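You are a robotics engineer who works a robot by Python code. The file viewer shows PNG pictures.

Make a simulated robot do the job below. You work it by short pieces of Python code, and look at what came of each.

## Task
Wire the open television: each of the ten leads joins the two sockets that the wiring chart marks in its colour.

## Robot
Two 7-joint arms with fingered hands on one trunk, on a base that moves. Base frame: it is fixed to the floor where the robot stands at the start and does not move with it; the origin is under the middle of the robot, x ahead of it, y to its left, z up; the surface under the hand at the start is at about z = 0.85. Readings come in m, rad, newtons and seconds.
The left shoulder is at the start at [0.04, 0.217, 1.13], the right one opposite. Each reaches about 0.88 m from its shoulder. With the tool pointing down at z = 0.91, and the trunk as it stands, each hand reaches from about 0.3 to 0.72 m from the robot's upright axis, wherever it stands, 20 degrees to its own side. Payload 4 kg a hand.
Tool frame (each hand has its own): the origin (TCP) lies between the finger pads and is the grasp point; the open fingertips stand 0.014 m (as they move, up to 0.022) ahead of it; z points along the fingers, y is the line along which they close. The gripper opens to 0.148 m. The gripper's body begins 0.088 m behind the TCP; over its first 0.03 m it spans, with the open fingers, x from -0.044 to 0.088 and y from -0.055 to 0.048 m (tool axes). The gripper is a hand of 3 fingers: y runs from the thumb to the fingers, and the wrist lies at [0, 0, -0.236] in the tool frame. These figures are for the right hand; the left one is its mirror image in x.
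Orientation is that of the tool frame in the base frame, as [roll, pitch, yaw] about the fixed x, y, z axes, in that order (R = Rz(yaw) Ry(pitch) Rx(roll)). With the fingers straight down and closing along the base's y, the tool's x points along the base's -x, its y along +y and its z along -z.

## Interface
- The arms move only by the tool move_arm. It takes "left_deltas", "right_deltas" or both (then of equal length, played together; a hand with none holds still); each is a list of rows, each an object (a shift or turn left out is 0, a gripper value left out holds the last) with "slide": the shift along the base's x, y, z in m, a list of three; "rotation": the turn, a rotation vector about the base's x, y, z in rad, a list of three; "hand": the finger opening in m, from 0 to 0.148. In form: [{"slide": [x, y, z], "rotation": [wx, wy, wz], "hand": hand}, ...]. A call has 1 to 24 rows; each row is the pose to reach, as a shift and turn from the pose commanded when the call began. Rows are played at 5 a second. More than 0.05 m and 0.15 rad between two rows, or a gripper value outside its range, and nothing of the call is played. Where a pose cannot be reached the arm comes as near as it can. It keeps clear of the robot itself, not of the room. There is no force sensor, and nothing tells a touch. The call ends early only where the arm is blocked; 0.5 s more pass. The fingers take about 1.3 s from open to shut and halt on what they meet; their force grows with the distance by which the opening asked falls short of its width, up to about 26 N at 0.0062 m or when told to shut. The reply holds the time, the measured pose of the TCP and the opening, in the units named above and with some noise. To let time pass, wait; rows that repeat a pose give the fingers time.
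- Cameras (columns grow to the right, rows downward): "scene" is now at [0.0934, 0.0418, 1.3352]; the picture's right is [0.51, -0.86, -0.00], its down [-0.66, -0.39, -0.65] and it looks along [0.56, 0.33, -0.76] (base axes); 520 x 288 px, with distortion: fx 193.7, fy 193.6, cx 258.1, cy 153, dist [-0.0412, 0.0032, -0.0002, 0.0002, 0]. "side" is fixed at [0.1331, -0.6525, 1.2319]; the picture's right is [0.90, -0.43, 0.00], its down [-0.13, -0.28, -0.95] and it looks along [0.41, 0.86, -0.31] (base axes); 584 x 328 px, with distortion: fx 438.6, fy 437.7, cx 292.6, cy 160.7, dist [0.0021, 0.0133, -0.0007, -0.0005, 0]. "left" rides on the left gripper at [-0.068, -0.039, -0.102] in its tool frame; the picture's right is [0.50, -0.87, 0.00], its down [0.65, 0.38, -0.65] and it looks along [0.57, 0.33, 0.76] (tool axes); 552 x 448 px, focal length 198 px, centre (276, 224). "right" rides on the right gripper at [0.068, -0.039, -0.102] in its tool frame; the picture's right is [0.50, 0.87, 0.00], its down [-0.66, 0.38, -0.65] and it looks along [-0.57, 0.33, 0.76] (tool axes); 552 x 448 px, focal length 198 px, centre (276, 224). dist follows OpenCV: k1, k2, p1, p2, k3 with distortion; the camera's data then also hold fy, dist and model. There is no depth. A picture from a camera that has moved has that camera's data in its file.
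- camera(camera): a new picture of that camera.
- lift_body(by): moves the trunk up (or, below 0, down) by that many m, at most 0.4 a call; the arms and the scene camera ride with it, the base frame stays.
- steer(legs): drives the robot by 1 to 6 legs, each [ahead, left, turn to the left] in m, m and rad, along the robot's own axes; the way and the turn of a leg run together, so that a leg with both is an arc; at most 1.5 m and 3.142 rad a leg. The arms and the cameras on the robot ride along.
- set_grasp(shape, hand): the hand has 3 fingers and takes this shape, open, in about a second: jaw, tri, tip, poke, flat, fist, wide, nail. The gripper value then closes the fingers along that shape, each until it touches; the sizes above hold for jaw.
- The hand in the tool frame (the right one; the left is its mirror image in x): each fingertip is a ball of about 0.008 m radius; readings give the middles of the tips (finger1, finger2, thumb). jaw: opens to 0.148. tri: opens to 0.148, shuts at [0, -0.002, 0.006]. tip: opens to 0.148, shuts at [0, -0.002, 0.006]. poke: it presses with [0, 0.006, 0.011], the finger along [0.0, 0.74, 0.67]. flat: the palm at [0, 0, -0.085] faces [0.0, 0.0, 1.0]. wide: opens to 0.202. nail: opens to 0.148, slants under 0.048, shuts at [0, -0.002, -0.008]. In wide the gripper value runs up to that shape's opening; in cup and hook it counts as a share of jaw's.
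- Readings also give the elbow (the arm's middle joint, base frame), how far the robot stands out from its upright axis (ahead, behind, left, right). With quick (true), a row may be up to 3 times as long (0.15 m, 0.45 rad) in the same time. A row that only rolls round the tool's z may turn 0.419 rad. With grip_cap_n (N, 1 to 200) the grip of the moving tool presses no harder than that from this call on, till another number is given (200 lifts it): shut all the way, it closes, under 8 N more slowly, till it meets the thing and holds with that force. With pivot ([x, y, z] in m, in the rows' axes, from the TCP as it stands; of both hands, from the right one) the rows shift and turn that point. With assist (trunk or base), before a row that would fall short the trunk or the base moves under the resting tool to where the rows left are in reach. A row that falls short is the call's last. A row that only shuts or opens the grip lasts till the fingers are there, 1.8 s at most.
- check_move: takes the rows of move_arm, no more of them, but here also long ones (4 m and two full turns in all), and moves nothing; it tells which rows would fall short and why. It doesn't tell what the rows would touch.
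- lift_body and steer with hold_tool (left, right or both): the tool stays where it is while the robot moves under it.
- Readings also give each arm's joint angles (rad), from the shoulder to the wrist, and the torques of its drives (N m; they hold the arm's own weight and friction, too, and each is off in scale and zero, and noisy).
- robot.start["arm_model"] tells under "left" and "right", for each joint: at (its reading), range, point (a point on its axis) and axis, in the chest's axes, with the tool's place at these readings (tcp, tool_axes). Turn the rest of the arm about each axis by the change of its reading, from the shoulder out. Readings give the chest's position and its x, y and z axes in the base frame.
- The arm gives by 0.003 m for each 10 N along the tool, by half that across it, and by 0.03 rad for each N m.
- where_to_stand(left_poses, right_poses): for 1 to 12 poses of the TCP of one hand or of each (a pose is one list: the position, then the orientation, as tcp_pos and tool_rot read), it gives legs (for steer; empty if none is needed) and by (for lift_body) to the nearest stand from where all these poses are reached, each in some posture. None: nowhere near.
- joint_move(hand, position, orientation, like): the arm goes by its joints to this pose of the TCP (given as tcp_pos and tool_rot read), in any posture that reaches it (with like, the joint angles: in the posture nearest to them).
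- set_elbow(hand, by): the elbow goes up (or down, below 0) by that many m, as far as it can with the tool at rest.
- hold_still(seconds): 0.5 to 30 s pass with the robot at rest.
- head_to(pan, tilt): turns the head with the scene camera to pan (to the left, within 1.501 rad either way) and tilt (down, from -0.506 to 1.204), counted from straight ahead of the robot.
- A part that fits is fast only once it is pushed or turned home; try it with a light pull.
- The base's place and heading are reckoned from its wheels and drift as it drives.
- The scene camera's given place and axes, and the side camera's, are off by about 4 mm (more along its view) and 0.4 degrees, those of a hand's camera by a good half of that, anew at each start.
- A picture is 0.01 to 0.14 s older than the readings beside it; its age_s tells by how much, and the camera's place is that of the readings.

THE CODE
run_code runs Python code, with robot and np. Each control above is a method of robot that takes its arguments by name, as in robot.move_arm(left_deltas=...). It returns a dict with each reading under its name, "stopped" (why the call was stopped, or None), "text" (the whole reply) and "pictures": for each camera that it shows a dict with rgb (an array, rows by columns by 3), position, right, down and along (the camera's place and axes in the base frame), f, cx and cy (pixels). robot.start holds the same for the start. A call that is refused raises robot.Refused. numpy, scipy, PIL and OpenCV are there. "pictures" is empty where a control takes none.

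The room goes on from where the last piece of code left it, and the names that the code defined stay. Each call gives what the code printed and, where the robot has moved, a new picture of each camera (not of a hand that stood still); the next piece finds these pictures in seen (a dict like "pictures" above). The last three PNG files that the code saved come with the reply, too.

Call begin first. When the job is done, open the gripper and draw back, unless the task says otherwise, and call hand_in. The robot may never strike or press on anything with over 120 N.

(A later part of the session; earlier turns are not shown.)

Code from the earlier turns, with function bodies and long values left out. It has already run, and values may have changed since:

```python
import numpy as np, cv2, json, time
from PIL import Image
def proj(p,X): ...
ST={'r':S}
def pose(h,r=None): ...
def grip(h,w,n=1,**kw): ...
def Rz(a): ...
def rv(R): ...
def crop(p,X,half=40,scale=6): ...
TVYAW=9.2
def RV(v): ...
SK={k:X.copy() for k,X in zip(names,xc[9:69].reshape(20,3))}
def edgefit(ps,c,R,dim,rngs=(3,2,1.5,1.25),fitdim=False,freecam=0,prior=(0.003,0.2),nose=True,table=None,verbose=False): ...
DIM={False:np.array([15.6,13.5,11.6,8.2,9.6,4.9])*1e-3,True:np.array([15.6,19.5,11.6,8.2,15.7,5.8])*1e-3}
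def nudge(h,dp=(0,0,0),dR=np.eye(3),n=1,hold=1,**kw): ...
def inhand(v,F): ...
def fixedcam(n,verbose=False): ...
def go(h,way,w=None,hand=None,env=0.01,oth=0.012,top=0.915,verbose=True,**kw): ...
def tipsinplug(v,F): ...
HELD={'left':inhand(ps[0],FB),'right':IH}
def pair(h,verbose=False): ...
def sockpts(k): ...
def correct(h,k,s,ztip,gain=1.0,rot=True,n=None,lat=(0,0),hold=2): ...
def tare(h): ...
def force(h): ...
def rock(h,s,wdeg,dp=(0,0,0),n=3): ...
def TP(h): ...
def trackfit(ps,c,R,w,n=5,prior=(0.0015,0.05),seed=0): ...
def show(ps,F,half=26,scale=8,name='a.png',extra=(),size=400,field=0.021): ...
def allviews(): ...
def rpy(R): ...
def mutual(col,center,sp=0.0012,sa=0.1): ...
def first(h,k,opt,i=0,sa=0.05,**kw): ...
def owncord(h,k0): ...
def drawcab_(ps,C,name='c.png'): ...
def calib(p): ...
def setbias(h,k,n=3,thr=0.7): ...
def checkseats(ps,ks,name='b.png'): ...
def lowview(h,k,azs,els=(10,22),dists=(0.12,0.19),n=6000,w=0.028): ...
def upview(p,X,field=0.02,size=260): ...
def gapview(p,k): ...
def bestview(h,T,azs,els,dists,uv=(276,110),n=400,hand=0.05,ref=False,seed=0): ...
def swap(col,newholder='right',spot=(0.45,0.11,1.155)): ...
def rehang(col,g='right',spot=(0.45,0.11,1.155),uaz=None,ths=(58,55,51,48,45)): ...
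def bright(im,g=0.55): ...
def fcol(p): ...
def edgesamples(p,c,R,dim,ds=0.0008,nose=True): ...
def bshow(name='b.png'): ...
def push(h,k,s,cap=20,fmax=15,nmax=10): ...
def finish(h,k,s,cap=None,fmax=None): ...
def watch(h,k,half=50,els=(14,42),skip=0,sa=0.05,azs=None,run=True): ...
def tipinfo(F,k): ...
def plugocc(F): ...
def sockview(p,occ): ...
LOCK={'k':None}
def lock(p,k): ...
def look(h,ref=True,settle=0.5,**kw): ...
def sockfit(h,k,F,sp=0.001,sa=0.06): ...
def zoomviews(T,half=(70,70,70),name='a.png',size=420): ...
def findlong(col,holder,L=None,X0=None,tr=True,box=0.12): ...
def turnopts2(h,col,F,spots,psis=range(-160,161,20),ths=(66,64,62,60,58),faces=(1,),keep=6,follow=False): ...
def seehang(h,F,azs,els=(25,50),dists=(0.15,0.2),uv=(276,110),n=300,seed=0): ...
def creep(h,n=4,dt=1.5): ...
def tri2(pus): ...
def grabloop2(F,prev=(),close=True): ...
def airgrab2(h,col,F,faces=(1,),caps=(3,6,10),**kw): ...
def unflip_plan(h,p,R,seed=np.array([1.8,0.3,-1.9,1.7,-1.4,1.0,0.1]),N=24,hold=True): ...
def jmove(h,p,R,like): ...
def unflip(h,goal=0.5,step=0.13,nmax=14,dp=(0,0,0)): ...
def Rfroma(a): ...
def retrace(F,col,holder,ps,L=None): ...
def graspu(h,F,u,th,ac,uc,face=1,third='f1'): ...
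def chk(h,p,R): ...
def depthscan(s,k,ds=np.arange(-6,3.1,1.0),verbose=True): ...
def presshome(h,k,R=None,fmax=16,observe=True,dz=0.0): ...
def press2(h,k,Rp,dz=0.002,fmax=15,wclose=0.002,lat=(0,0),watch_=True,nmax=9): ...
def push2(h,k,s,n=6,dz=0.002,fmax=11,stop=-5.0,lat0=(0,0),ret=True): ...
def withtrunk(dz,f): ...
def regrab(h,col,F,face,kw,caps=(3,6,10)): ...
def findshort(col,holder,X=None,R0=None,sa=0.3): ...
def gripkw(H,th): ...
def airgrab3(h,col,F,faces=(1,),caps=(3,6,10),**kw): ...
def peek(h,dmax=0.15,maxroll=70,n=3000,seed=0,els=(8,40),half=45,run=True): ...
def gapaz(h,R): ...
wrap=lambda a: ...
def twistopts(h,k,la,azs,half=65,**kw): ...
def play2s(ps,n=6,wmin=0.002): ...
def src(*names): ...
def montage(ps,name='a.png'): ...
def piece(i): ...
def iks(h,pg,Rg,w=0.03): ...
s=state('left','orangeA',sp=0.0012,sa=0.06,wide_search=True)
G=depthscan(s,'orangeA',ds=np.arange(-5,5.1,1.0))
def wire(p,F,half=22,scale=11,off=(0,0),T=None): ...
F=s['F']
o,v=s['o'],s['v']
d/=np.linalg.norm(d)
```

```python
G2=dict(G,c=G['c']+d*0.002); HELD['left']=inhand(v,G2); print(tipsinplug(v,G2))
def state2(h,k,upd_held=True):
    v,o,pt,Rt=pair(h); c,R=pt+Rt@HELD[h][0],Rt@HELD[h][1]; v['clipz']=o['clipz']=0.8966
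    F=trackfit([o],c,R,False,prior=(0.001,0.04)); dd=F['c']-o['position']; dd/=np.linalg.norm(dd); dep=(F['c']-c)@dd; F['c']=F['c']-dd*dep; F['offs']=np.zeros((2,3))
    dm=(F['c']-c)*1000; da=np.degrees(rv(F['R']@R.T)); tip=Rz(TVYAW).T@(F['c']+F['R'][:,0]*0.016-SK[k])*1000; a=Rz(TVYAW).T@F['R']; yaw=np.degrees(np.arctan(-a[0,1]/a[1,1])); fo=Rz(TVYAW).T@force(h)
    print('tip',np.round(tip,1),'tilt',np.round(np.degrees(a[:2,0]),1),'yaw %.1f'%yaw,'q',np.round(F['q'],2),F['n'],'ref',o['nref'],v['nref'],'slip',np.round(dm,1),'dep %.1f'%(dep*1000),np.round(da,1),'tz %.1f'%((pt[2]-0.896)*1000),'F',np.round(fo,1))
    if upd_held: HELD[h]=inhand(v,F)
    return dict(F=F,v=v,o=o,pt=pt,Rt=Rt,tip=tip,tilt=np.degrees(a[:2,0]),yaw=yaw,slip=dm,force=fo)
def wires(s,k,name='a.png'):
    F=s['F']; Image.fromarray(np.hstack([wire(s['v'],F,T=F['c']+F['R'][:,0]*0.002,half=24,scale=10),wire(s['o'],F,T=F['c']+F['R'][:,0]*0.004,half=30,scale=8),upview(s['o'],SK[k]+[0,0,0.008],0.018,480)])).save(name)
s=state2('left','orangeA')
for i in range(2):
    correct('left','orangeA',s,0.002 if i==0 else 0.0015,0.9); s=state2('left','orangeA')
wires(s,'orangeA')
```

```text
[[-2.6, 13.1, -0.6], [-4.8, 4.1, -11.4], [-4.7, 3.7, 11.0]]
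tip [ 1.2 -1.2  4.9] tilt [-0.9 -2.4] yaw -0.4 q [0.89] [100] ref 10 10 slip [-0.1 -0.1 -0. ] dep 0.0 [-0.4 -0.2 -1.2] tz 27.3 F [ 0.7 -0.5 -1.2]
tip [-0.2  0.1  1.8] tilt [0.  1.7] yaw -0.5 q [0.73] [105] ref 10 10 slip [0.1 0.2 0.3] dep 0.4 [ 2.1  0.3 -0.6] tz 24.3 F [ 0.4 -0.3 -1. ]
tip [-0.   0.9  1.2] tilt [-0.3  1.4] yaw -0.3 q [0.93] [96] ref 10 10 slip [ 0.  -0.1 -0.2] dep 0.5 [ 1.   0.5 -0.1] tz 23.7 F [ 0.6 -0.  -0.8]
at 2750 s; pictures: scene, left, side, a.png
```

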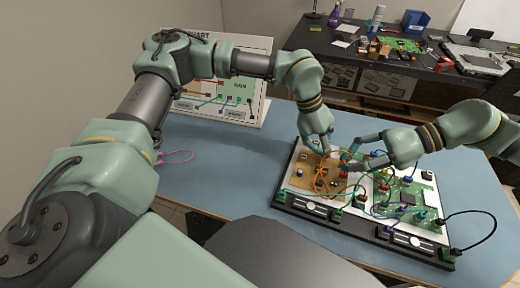

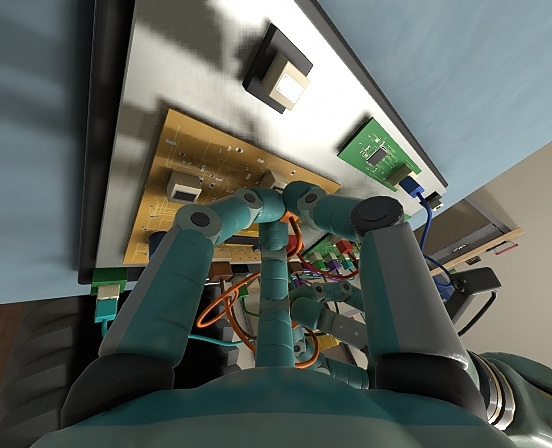

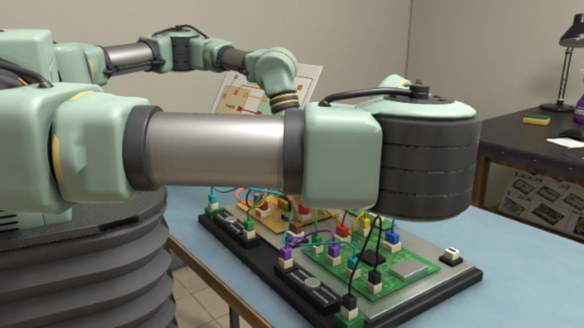

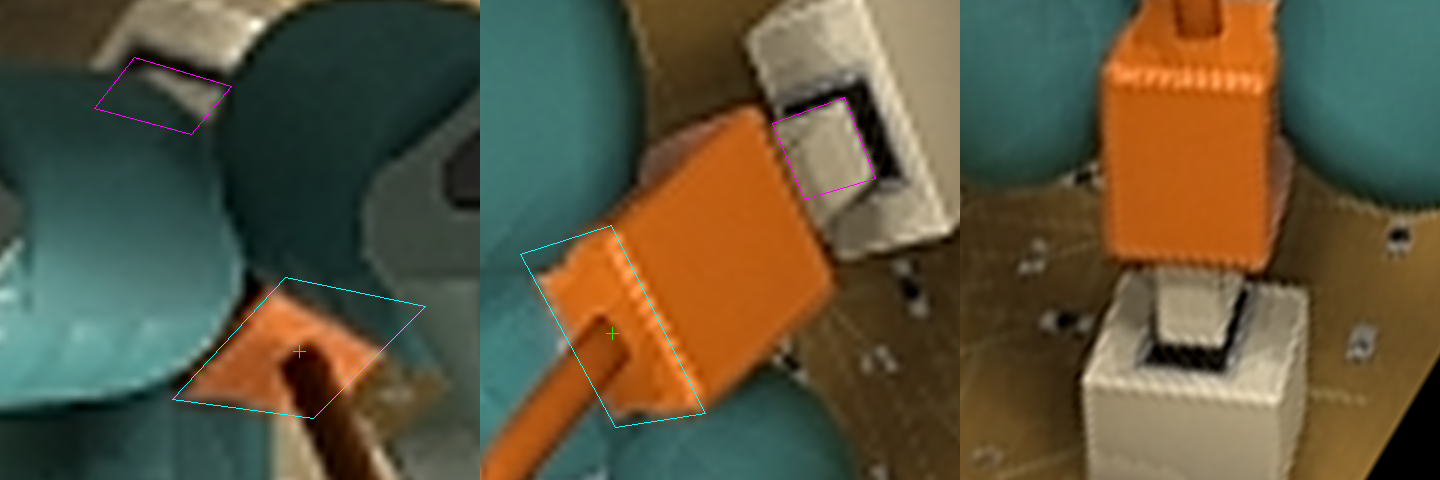

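```python
def push3(h,k,s,n=6,dz=0.002,fmax=11,stop=-5.0,lat0=(0,0)):
    ims=[]; lat=np.array(lat0,float)
    for i in range(n):
        inside=s['tip'][2]<-0.8
        wx=np.clip(-s['tilt'][1]*0.5,-2,2) if inside and abs(s['tilt'][1])>2 else 0; wy=np.clip(s['tilt'][0]*0.5,-2,2) if inside and abs(s['tilt'][0])>2 else 0
        rock(h,s,[wx,wy,0],(lat[0],lat[1],-dz),n=2); s=state2(h,k); ims.append(upview(s['o'],SK[k]+[0,0,0.007],0.016,320))
        Fz=s['force'][2]; f2=s['force'][:2]; lat=np.sign(f2)*np.clip(abs(f2)-1.2,0,2)*0.0003*(s['tip'][2]<-0.5)
        if s['F']['q'][0]<0.4: print('poor fit'); break
        if s['tip'][2]>-1.0 and Fz>5: print('on rim'); break
        if s['tip'][2]<stop or Fz>fmax or abs(s['tilt']).max()>8: break
    Image.fromarray(np.hstack(ims[-4:])).save('b.png'); wires(s,k); print(tipsinplug(s['v'],s['F']),ST['r'][h+'_width'],np.round(np.hypot(*TP(h)[:,:2].T)*1000,1)); return s
tare('left'); s=push3('left','orangeA',s,n=4,lat0=(0,-0.0006),stop=-6.5)
```

```text
tip [-0.5  0.9 -0.6] tilt [-0.4  3.8] yaw -1.0 q [0.87] [87] ref 10 10 slip [0.3 0.6 0.8] dep -0.4 [ 2.4  0.5 -0.7] tz 21.1 F [ 0.4 -0.6  0.8]
tip [-0.3  1.1 -1.2] tilt [-0.9  3.1] yaw -1.2 q [0.88] [85] ref 10 10 slip [-0.5 -0.4 -0.3] dep -0.1 [-0.8  0.4 -0.2] tz 20.8 F [0.5 0.7 1.1]
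tip [-0.4  1.4 -1.6] tilt [-0.8  0.6] yaw -1.2 q [0.89] [81] ref 10 10 slip [0.2 0.4 0.6] dep -0.2 [-0.7 -0.4 -0. ] tz 19.5 F [1.1 1.2 3.8]
tip [-0.5  2.5 -2. ] tilt [-2.3  0.2] yaw -2.9 q [0.81] [114] ref 10 0 slip [-0.2  0.1  0.2] dep -1.0 [-0.6  1.3 -1.7] tz 18.8 F [-0.1  2.   5.6]
[[-2.5, 11.5, -1.7], [-1.4, 4.3, -11.8], [-3.6, 4.0, 10.7]] 0.0094 [ 1.7 11.5 13.1]
at 2756 s; pictures: scene, left, side, b.png, a.png
```

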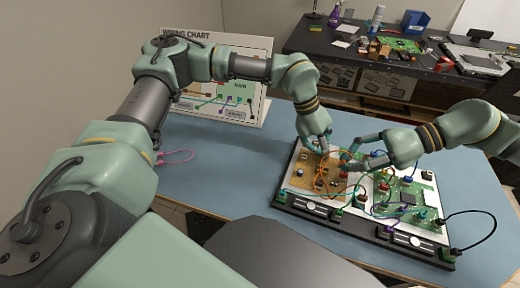

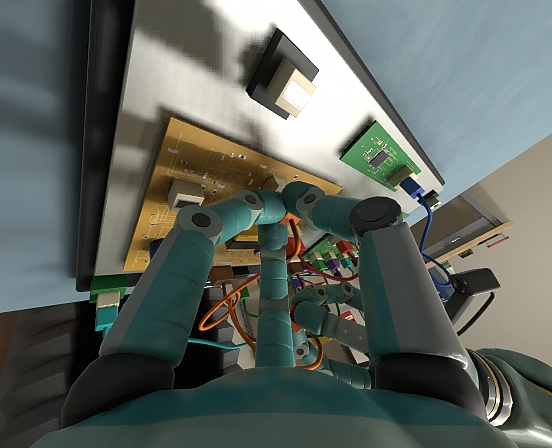

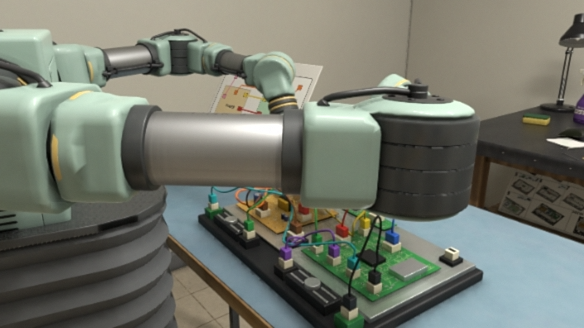

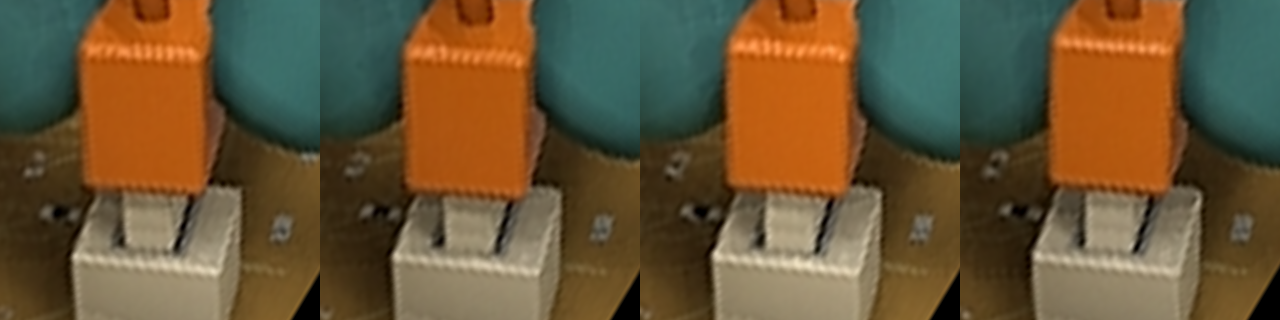

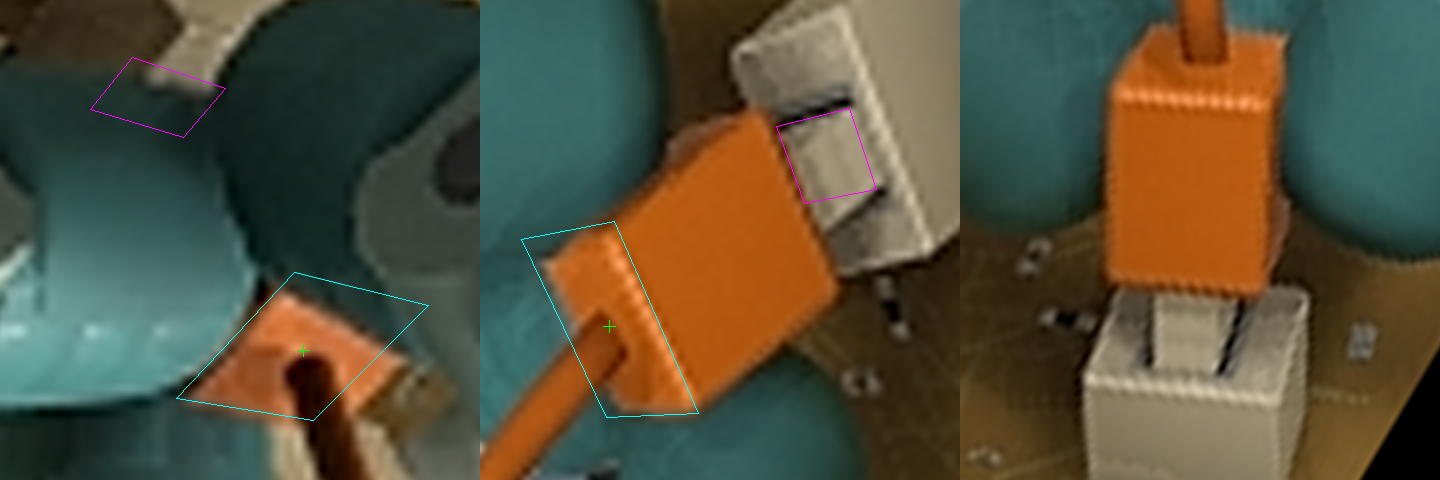

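```python
nudge('left',[0,0,0.0042],n=3,hold=2); print(np.round(force('left'),1))
s=state2('left','orangeA'); wires(s,'orangeA','b.png')
Gs=depthscan(dict(s,F=dict(s['F'])),'orangeA',ds=np.arange(-4,1.1,1.0))
print(ST['r']['left_width'],np.round(np.hypot(*TP('left')[:,:2].T)*1000,1))
```

```text
[1.  0.8 0.3]
tip [-0.5  1.8 -1.5] tilt [-1.1  2.5] yaw -1.9 q [0.83] [94] ref 10 10 slip [-0.  -0.2 -0.3] dep -0.4 [ 2.4 -0.8  0.9] tz 19.7 F [1.4 1.  0.5]
-4.0 [0.8  0.33] [100, 46] tip [ 0.1 -0.4 -0.5] tilt [-1.1  1.9] yaw -0.9 sc 70
-3.0 [0.8  0.47] [102, 38] tip [-0.1  0.1 -0.9] tilt [-0.9  1.5] yaw -0.9 sc 80
-2.0 [0.75 0.58] [107, 45] tip [-0.1 -0.2 -1. ] tilt [-0.7  0. ] yaw -0.5 sc 83
-1.0 [0.78 0.46] [105, 41] tip [-0.1  0.1 -1. ] tilt [-0.9  1.1] yaw -0.9 sc 78
0.0 [0.83 0.62] [88, 29] tip [-0.4  1.4 -1.5] tilt [-0.7  2. ] yaw -1.0 sc 78
1.0 [0.74 0.62] [104, 26] tip [-0.8  2.6 -2.3] tilt [-0.6  1.2] yaw -1.6 sc 74
0.0091 [ 1.5 11.5 13.1]
at 2758 s; pictures: scene, side, b.png
```

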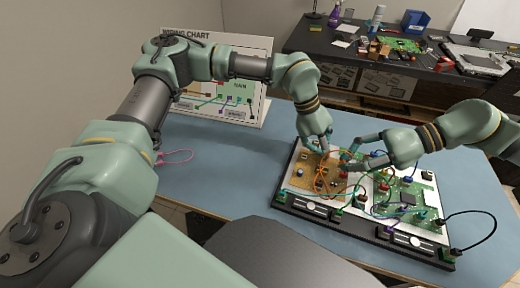

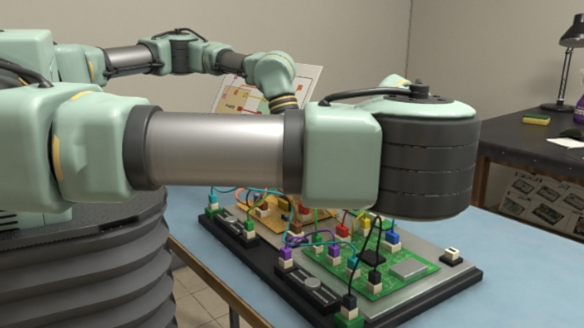

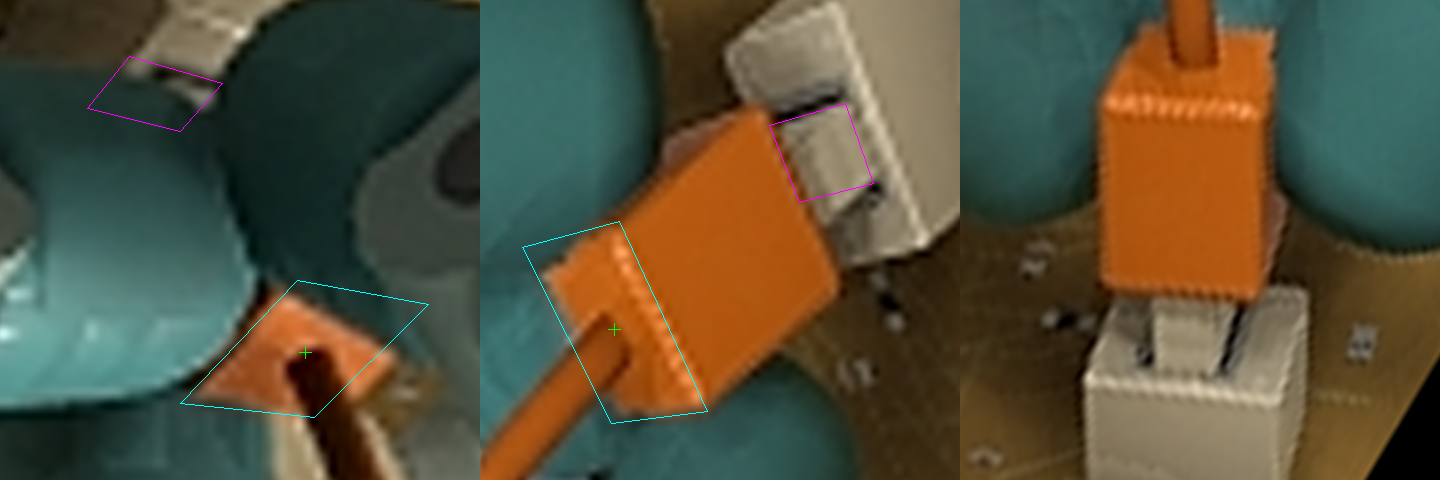

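```python
HELD['left']=inhand(s['v'],Gs); s=state2('left','orangeA'); ims=[upview(s['o'],SK['orangeA']+[0,0,0.007],0.016,320)]
for w_,dp in (([0,0,0],(0.0002,0.0005,-0.0025)),([-1.5,0,0],(0,0,-0.0012)),([1.5,0,0],(0,0,-0.001))):
    rock('left',s,w_,dp,n=2); s=state2('left','orangeA'); ims.append(upview(s['o'],SK['orangeA']+[0,0,0.007],0.016,320)); print(ST['r']['left_width'],np.round(np.hypot(*TP('left')[:,:2].T)*1000,1))
    if ST['r']['left_width']<0.007 or s['force'][2]>7: break
Image.fromarray(np.hstack(ims)).save('b.png'); wires(s,'orangeA')
```

```text
tip [-0.3  0.3 -0.9] tilt [-0.6  1.4] yaw -0.5 q [0.87] [89] ref 10 10 slip [-0.   0.1  0.2] dep 0.2 [ 1.3  0.1 -0. ] tz 19.7 F [1.1 1.6 1. ]
tip [-0.3  1.2 -1.2] tilt [-1.8  1.3] yaw -2.1 q [0.77] [97] ref 10 10 slip [-0.4  0.2  0.5] dep -0.2 [-0.2  1.1 -1.5] tz 18.9 F [-0.   1.8  3.8]
0.0091 [ 1.4 11.5 13.1]
tip [-0.4  1.3 -1.6] tilt [-1.4 -1.8] yaw -2.2 q [0.83] [115] ref 10 10 slip [0.1 0.3 0.4] dep -0.6 [-1.6 -0.3 -0.1] tz 17.8 F [0.3 1.1 4.5]
0.0093 [ 1.4 11.5 13.1]
tip [-0.4  1.5 -1.8] tilt [-1.6 -1.8] yaw -2.8 q [0.78] [118] ref 10 0 slip [0.2 0.1 0.1] dep -0.1 [-1.3 -0.  -0.8] tz 17.7 F [0.3 3.6 6.1]
0.0093 [ 1.8 11.5 13.1]
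at 2764 s; pictures: scene, side, b.png, a.png
```

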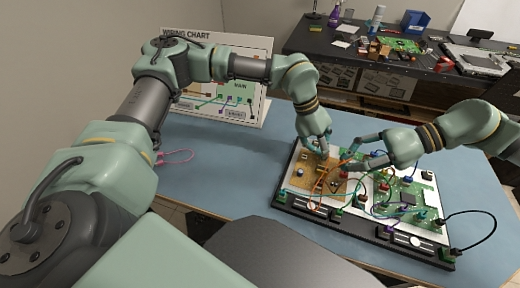

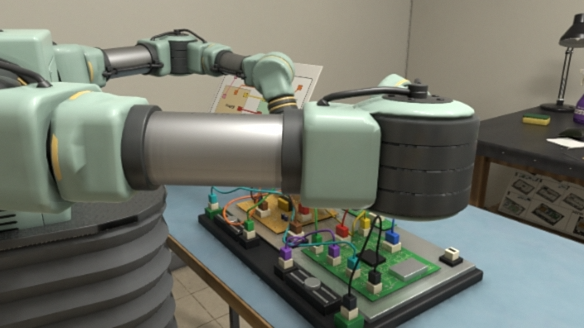

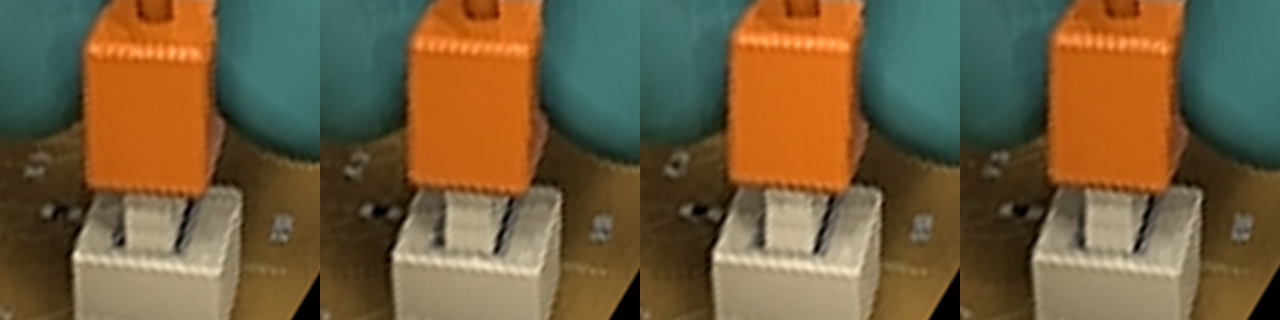

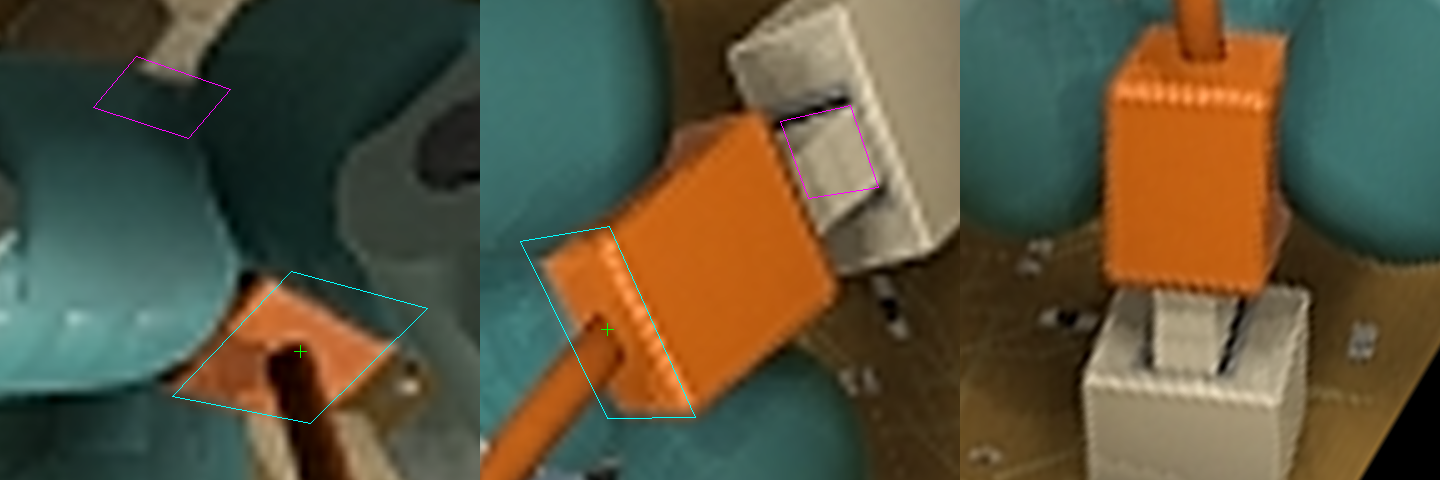

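```python
nudge('left',[0,0,0.0045],n=3,hold=2); print(np.round(force('left'),1)); nudge('left',[0,0,0.002],n=2,hold=2); print(np.round(force('left'),1))
s=state2('left','orangeA'); wires(s,'orangeA','b.png')
F=s['F']; o,v=s['o'],s['v']; d=F['c']-o['position']; d/=np.linalg.norm(d)
for x in (-3,-2,-1,0):
  for tl in (-5,0):
    R0=RV(Rz(TVYAW)@np.radians([tl,0,0]))@F['R']
    G=edgefit([o,v],F['c']+d*x*1e-3,R0,DIM[False],rngs=(1.5,1.25,1.0),freecam=0.0003,prior=(0.0015,0.07)); N=np.array(G['n'])
    tip=Rz(TVYAW).T@(G['c']+G['R'][:,0]*0.016-SK['orangeA'])*1000; a=Rz(TVYAW).T@G['R']
    print(x,tl,np.round(G['q'],2),G['n'],np.round(tip,1),np.round(np.degrees(a[:2,0]),1),'yaw %.1f'%np.degrees(np.arctan(-a[0,1]/a[1,1])),round((G['q']*N).sum()-0.5*((1-G['q'])*N).sum()))
print(ST['r']['left_width'],np.round(np.hypot(*TP('left')[:,:2].T)*1000,1))
```

```text
[0.8 0.8 1.2]
[ 1.   0.7 -0.8]
tip [-0.6 -0.5  0. ] tilt [-0.9 -0.7] yaw -2.8 q [0.84] [124] ref 10 10 slip [ 0.2 -0.6 -1. ] dep 0.1 [ 1.  -0.7  0.2] tz 20.6 F [-0.3 -0.   0.3]
-3 -5 [0.68 0.51] [152, 47] [-0.1 -3.1  1. ] [-1.1 -3.6] yaw -2.5 91
-3 0 [0.76 0.46] [154, 56] [-0.2 -2.3  0.9] [-1.1 -1.1] yaw -2.7 110
-2 -5 [0.76 0.47] [147, 45] [-0.3 -2.2  0.5] [-0.9 -2.8] yaw -2.5 104
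-2 0 [0.81 0.59] [124, 37] [-0.4 -0.9  0.1] [-1.  -0.5] yaw -2.9 104
-1 -5 [0.73 0.74] [121, 34] [-0.5 -1.6  0.1] [-0.6 -3.5] yaw -2.0 92
-1 0 [0.84 0.64] [125, 39] [-0.5 -0.9  0.1] [-0.9 -1. ] yaw -2.8 113
0 -5 [0.76 0.64] [100, 33] [-0.4 -1.6  0. ] [-0.5 -3.6] yaw -1.9 79
0 0 [0.82 0.61] [125, 38] [-0.5 -0.8  0.1] [-0.9 -0.8] yaw -2.9 108
0.0074 [ 0.8 12.2 12.9]
at 2768 s; pictures: scene, left, side, b.png
```

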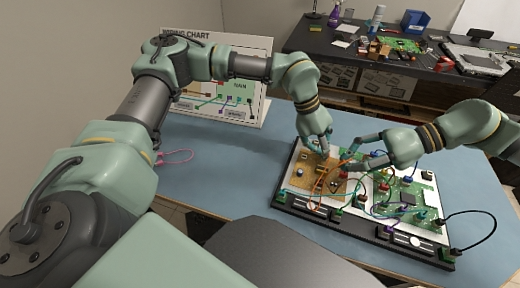

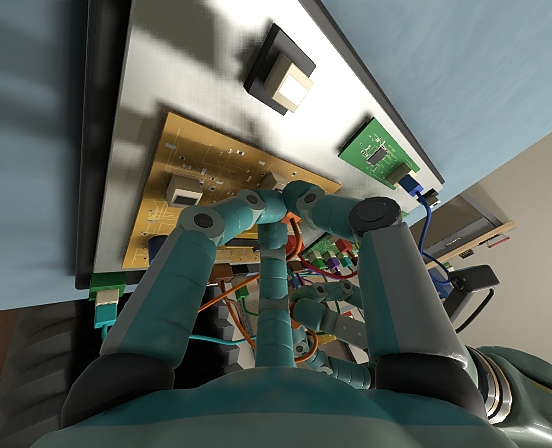

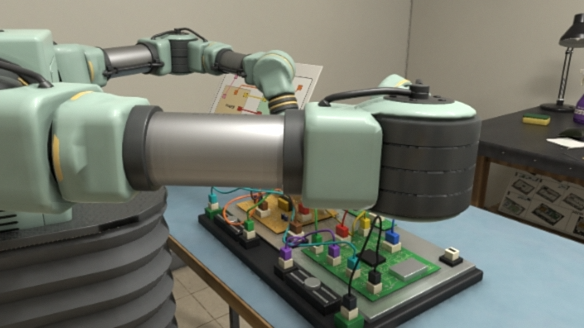

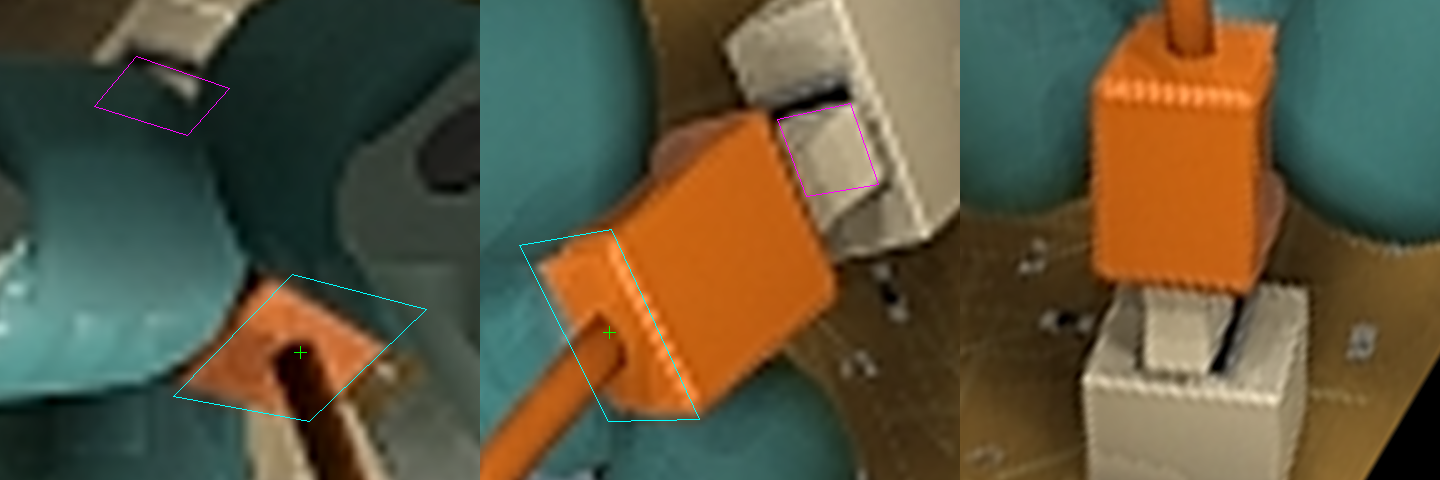

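```python
rock('left',s,[1,0,1.5],(0.0007,0.0011,0.0003),n=2); tare('left'); s=state2('left','orangeA'); ims=[upview(s['o'],SK['orangeA']+[0,0,0.007],0.016,320)]
for i in range(3):
    rock('left',s,[0,0,0],(0,0,-0.002),n=2); s=state2('left','orangeA'); ims.append(upview(s['o'],SK['orangeA']+[0,0,0.007],0.016,320)); print(ST['r']['left_width'],np.round(np.hypot(*TP('left')[:,:2].T)*1000,1))
    if ST['r']['left_width']<0.004 or s['force'][2]>6: break
Image.fromarray(np.hstack(ims)).save('b.png'); wires(s,'orangeA')
```

```text
tip [-0.3  1.   0.6] tilt [-1.   0.8] yaw -1.5 q [0.87] [117] ref 10 0 slip [-0.1 -0.1 -0.1] dep 0.1 [ 0.4  0.2 -0.2] tz 21.5 F [-0.2  0.3  0.5]
tip [-0.3  1.1 -1. ] tilt [-1.5  0.4] yaw -2.2 q [0.87] [112] ref 10 10 slip [-0.2 -0.1  0. ] dep -0.2 [-0.4  0.4 -0.6] tz 19.9 F [-0.5  1.3  2.2]
0.0074 [ 0.8 12.2 12.9]
tip [-0.4  1.6 -1.5] tilt [-1.7 -0. ] yaw -2.7 q [0.83] [121] ref 10 0 slip [-0.7  0.2  0.6] dep -1.1 [-0.5  0.3 -0.5] tz 18.8 F [-0.7  1.9  3.7]
0.0074 [ 0.8 12.6 12.9]
tip [-0.5  1.5 -1.7] tilt [-2.4 -1.8] yaw -3.2 q [0.81] [121] ref 10 10 slip [0.3 0.2 0.2] dep -0.4 [-1.8  0.3 -0.5] tz 18.3 F [-1.5  2.7  6.1]
0.0075 [ 0.3 12.6 12.9]
at 2779 s; pictures: scene, side, b.png, a.png
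```

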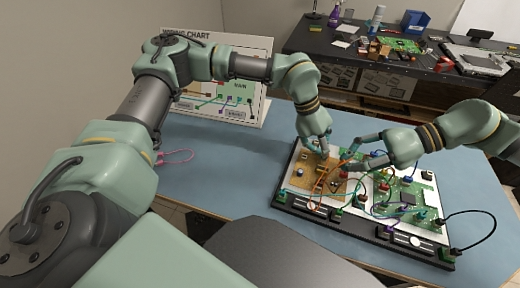

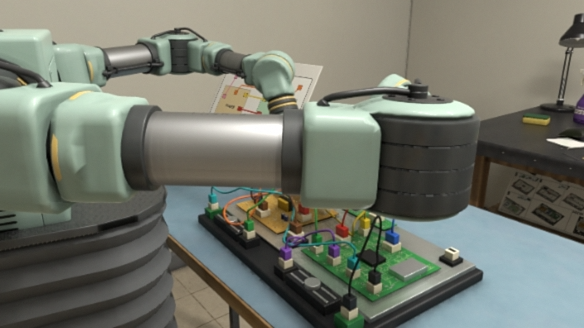

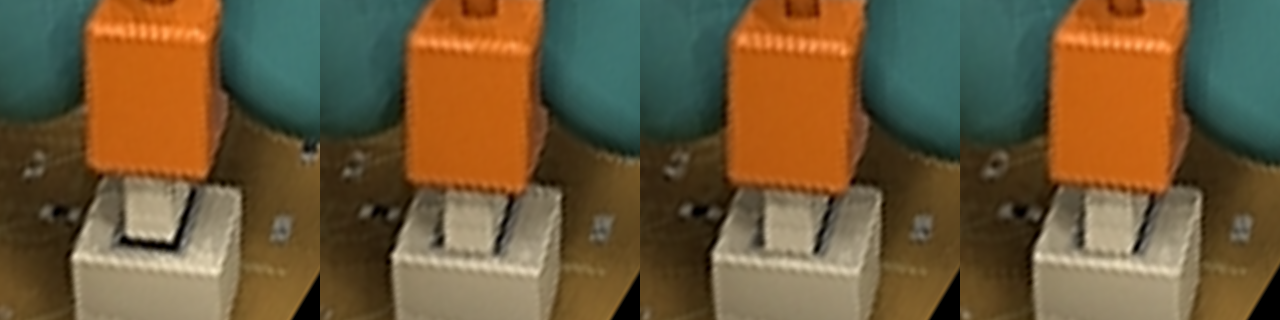

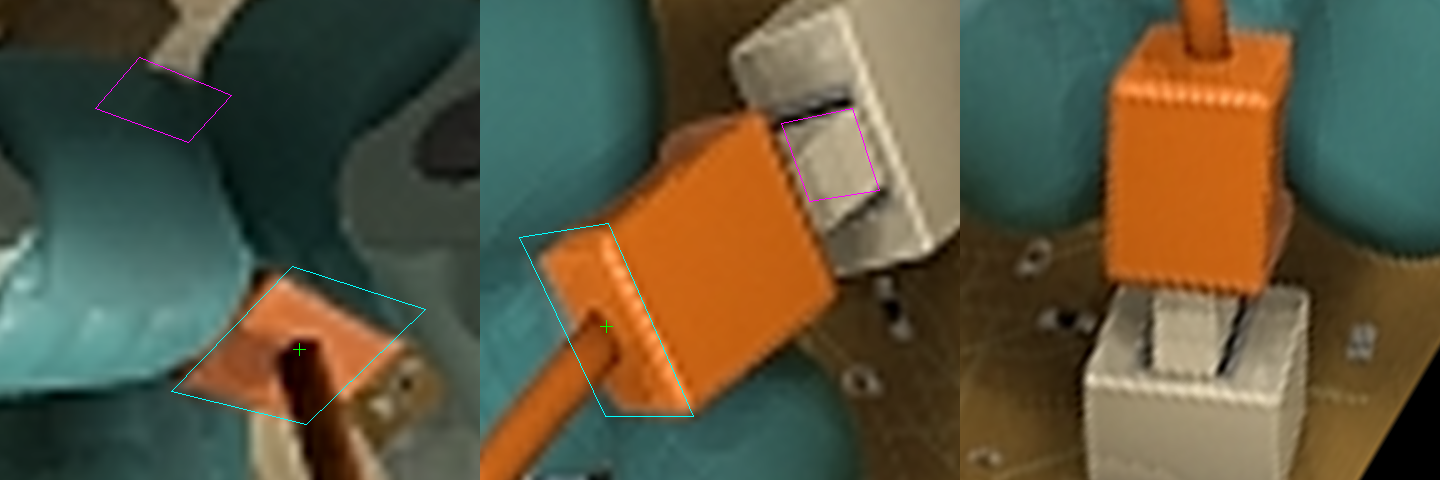

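```python
ims=[]
for i,w_ in enumerate(([1.5,1,1.5],[1,0,0],[0,-1,0],[0,0,0])):
    rock('left',s,w_,(-0.0002 if i==0 else 0,0,-0.0016),n=2); s=state2('left','orangeA'); ims.append(upview(s['o'],SK['orangeA']+[0,0,0.007],0.016,320)); print(ST['r']['left_width'],np.round(np.hypot(*TP('left')[:,:2].T)*1000,1))
    if ST['r']['left_width']<0.004 or s['force'][2]>10 or abs(s['tilt']).max()>7: break
Image.fromarray(np.hstack(ims)).save('b.png'); wires(s,'orangeA'); print(tipsinplug(s['v'],s['F']))
```

```text
tip [-0.4  1.2 -2. ] tilt [-2. -3.] yaw -2.1 q [0.87] [97] ref 10 10 slip [0.  0.7 1.1] dep -0.3 [-2.4 -1.9 -0.6] tz 17.3 F [-1.3  4.8  7.3]
0.0077 [ 0.3 11.5 12.9]
tip [-0.3  2.1 -2.3] tilt [-2.7 -3.8] yaw -3.4 q [0.91] [87] ref 10 10 slip [-0.6 -0.4 -0.2] dep -0.6 [-1.9  0.6 -1.4] tz 17.3 F [-2.1  6.7  9.1]
0.0078 [ 0.6 11.5 12.9]
tip [-2.3 -1.2 -6.6] tilt [-5. -4.] yaw -4.8 q [0.32] [95] ref 10 0 slip [-0.8 -0.3  0. ] dep -0.2 [-1.1  2.8 -1.6] tz 13.0 F [-1.5  2.7  5.1]
0.0 [2.1 6.7 9.3]
[[0.0, 11.5, -0.2], [0.6, 6.9, -6.6], [-0.2, 6.0, 8.6]]
at 2784 s; pictures: scene, left, side, b.png, a.png
```

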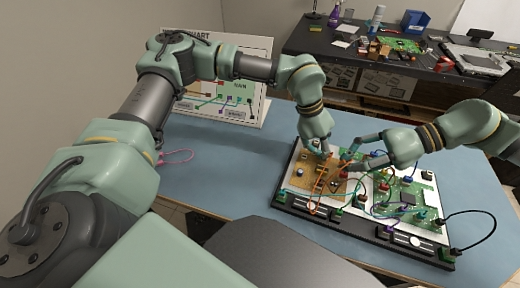

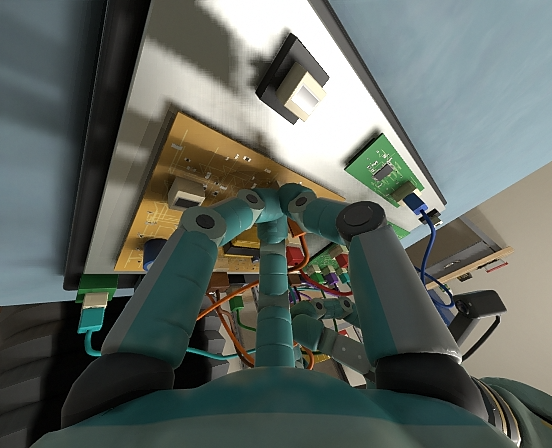

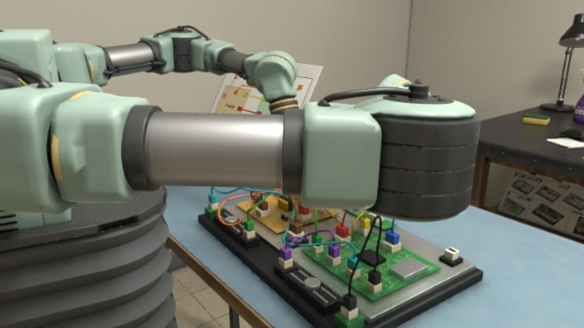

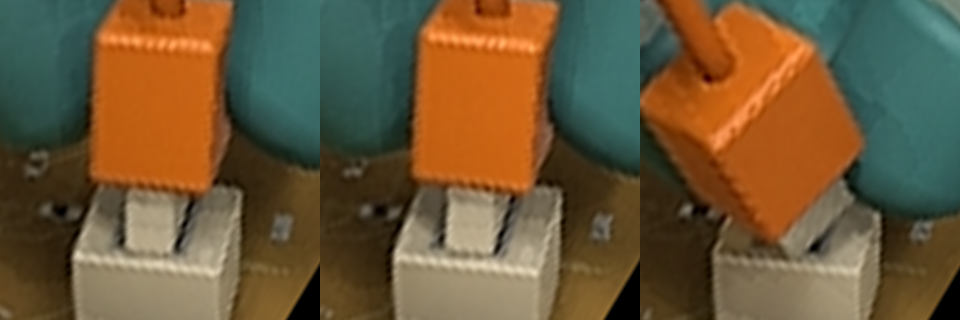

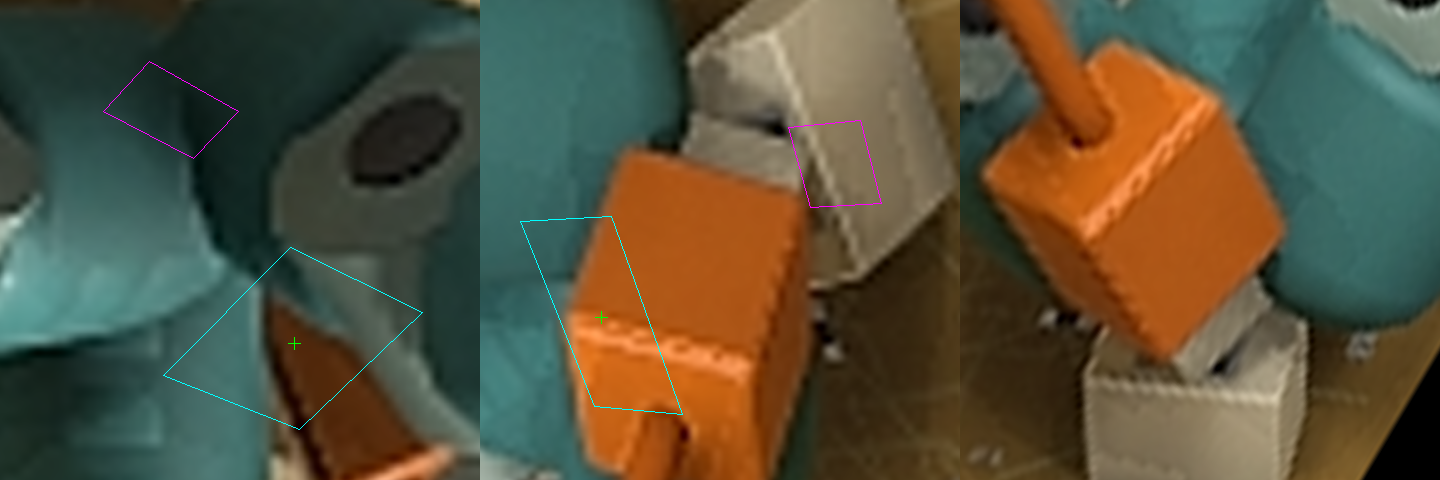

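```python
HELD['left']=None; nudge('left',[0,0.002,0.008],n=3,hold=1); p,R=pose('left')
go('left',[(p+[0.005,0.02,0.02],R),(p+[0.01,0.10,0.09],R)],top=0.896,env=-0.004,oth=0.008,step=0.012); grip('left',0.05)
LOCK['k']=None
ps=allviews(); montage(ps,'c.png'); creep('right',1)
```

```text
route left ok True env 0.013 oth 0.037 lim 0.77 [ 1.86  0.83 -1.72  1.75 -1.6   1.47  0.23] 12
   w 0.0066 r [ 5.6 14.8 10.9]
at 2791 s; pictures: scene, left, side, c.png
```

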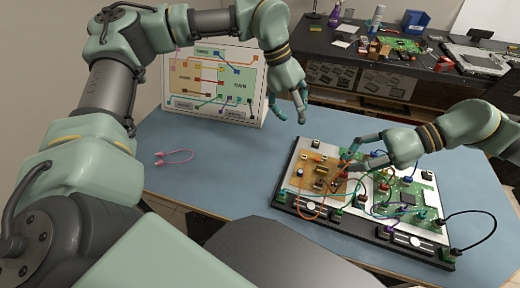

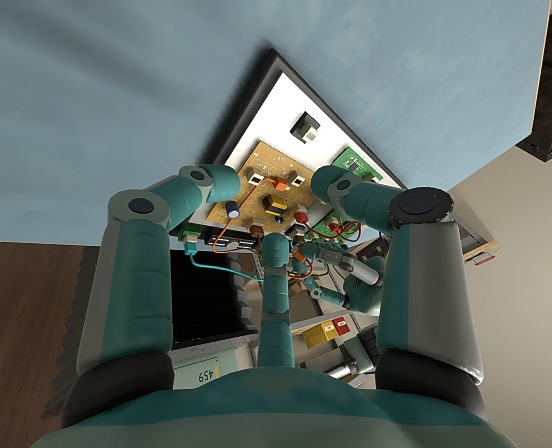

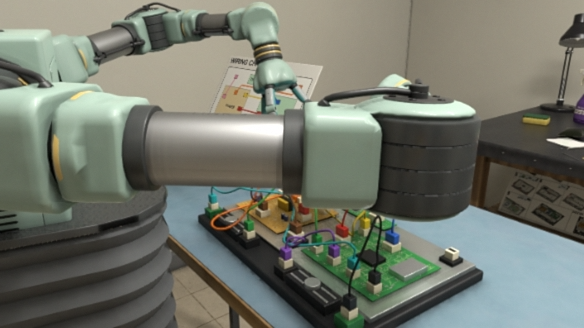

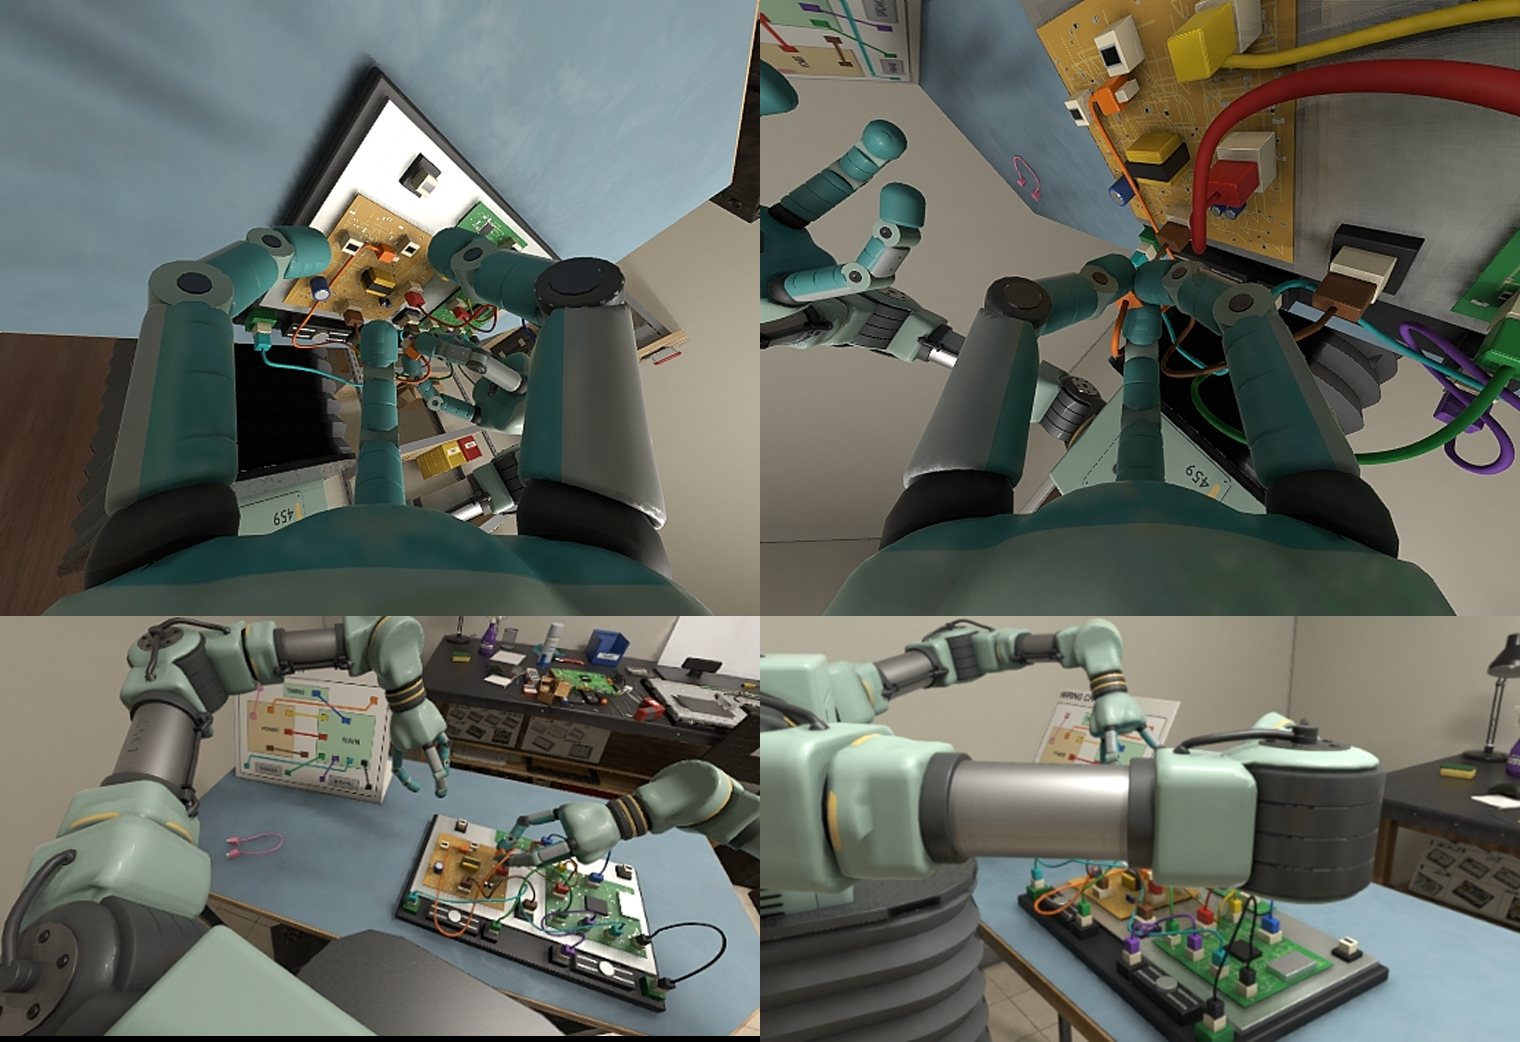

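```python
vv=bestview('left',[0.385,0.04,0.90],(60,130),(35,65),(0.16,0.22),uv=(276,105),n=800)
sc=fixedcam('scene'); sd=fixedcam('side'); T=np.array([0.39,0.04,0.91])
Image.fromarray(np.hstack([crop(sc,T,40,8),crop(sd,T,50,6.4)])).save('a.png')
Image.fromarray(crop(vv,T,130,4)).save('b.png')
```

```text
autogo left try 0 env 0.048 oth 0.025 [ 1.65  0.74 -1.58  2.09 -1.43  1.25  0.71] 7
[63.46 42.99  0.16]
Traceback (most recent call last):
  File "code426", line 3, in <module>
    Image.fromarray(np.hstack([crop(sc,T,40,8),crop(sd,T,50,6.4)])).save('a.png')
                                               ~~~~^^^^^^^^^^^^^
  File "code5", line 8, in crop
    return cv2.warpAffine(np.ascontiguousarray(p['rgb']),M,(2*half*scale,2*half*scale),flags=cv2.INTER_CUBIC)
           ~~~~~~~~~~~~~~^^^^^^^^^^^^^^^^^^^^^^^^^^^^^^^^^^^^^^^^^^^^^^^^^^^^^^^^^^^^^^^^^^^^^^^^^^^^^^^^^^^^
cv2.error: OpenCV(4.12.0) :-1: error: (-5:Bad argument) in function 'warpAffine'
> Overload resolution failed:
>  - Can't parse 'dsize'. Sequence item with index 0 has a wrong type
>  - Can't parse 'dsize'. Sequence item with index 0 has a wrong type
at 2794 s; pictures: scene, left, side
```

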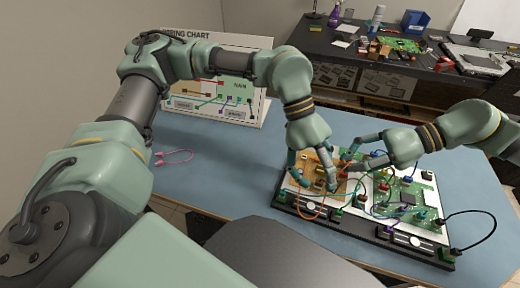

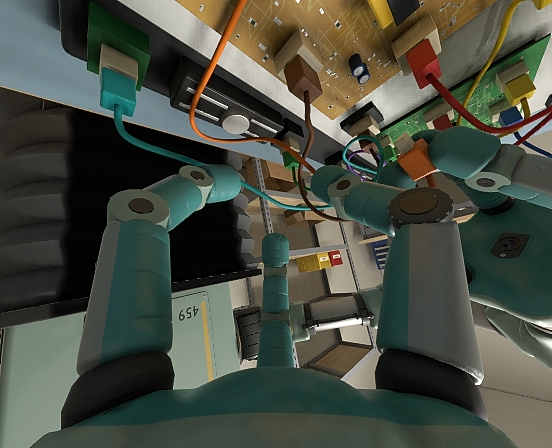

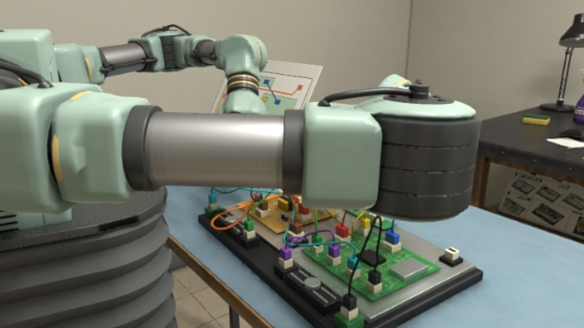

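```python
p,R=pose('left'); go('left',[(p+[0.0,0.08,0.03],R)],step=0.02,verbose=False)
sc=fixedcam('scene'); sd=fixedcam('side'); T=np.array([0.39,0.03,0.92]); vv=look('left',ref=False)
Image.fromarray(np.hstack([crop(sc,T,40,9),crop(sd,T,45,8)])).save('a.png')
Image.fromarray(crop(vv,T,90,5)).save('b.png')
```

```text
at 2796 s; pictures: scene, left, side, a.png, b.png
```

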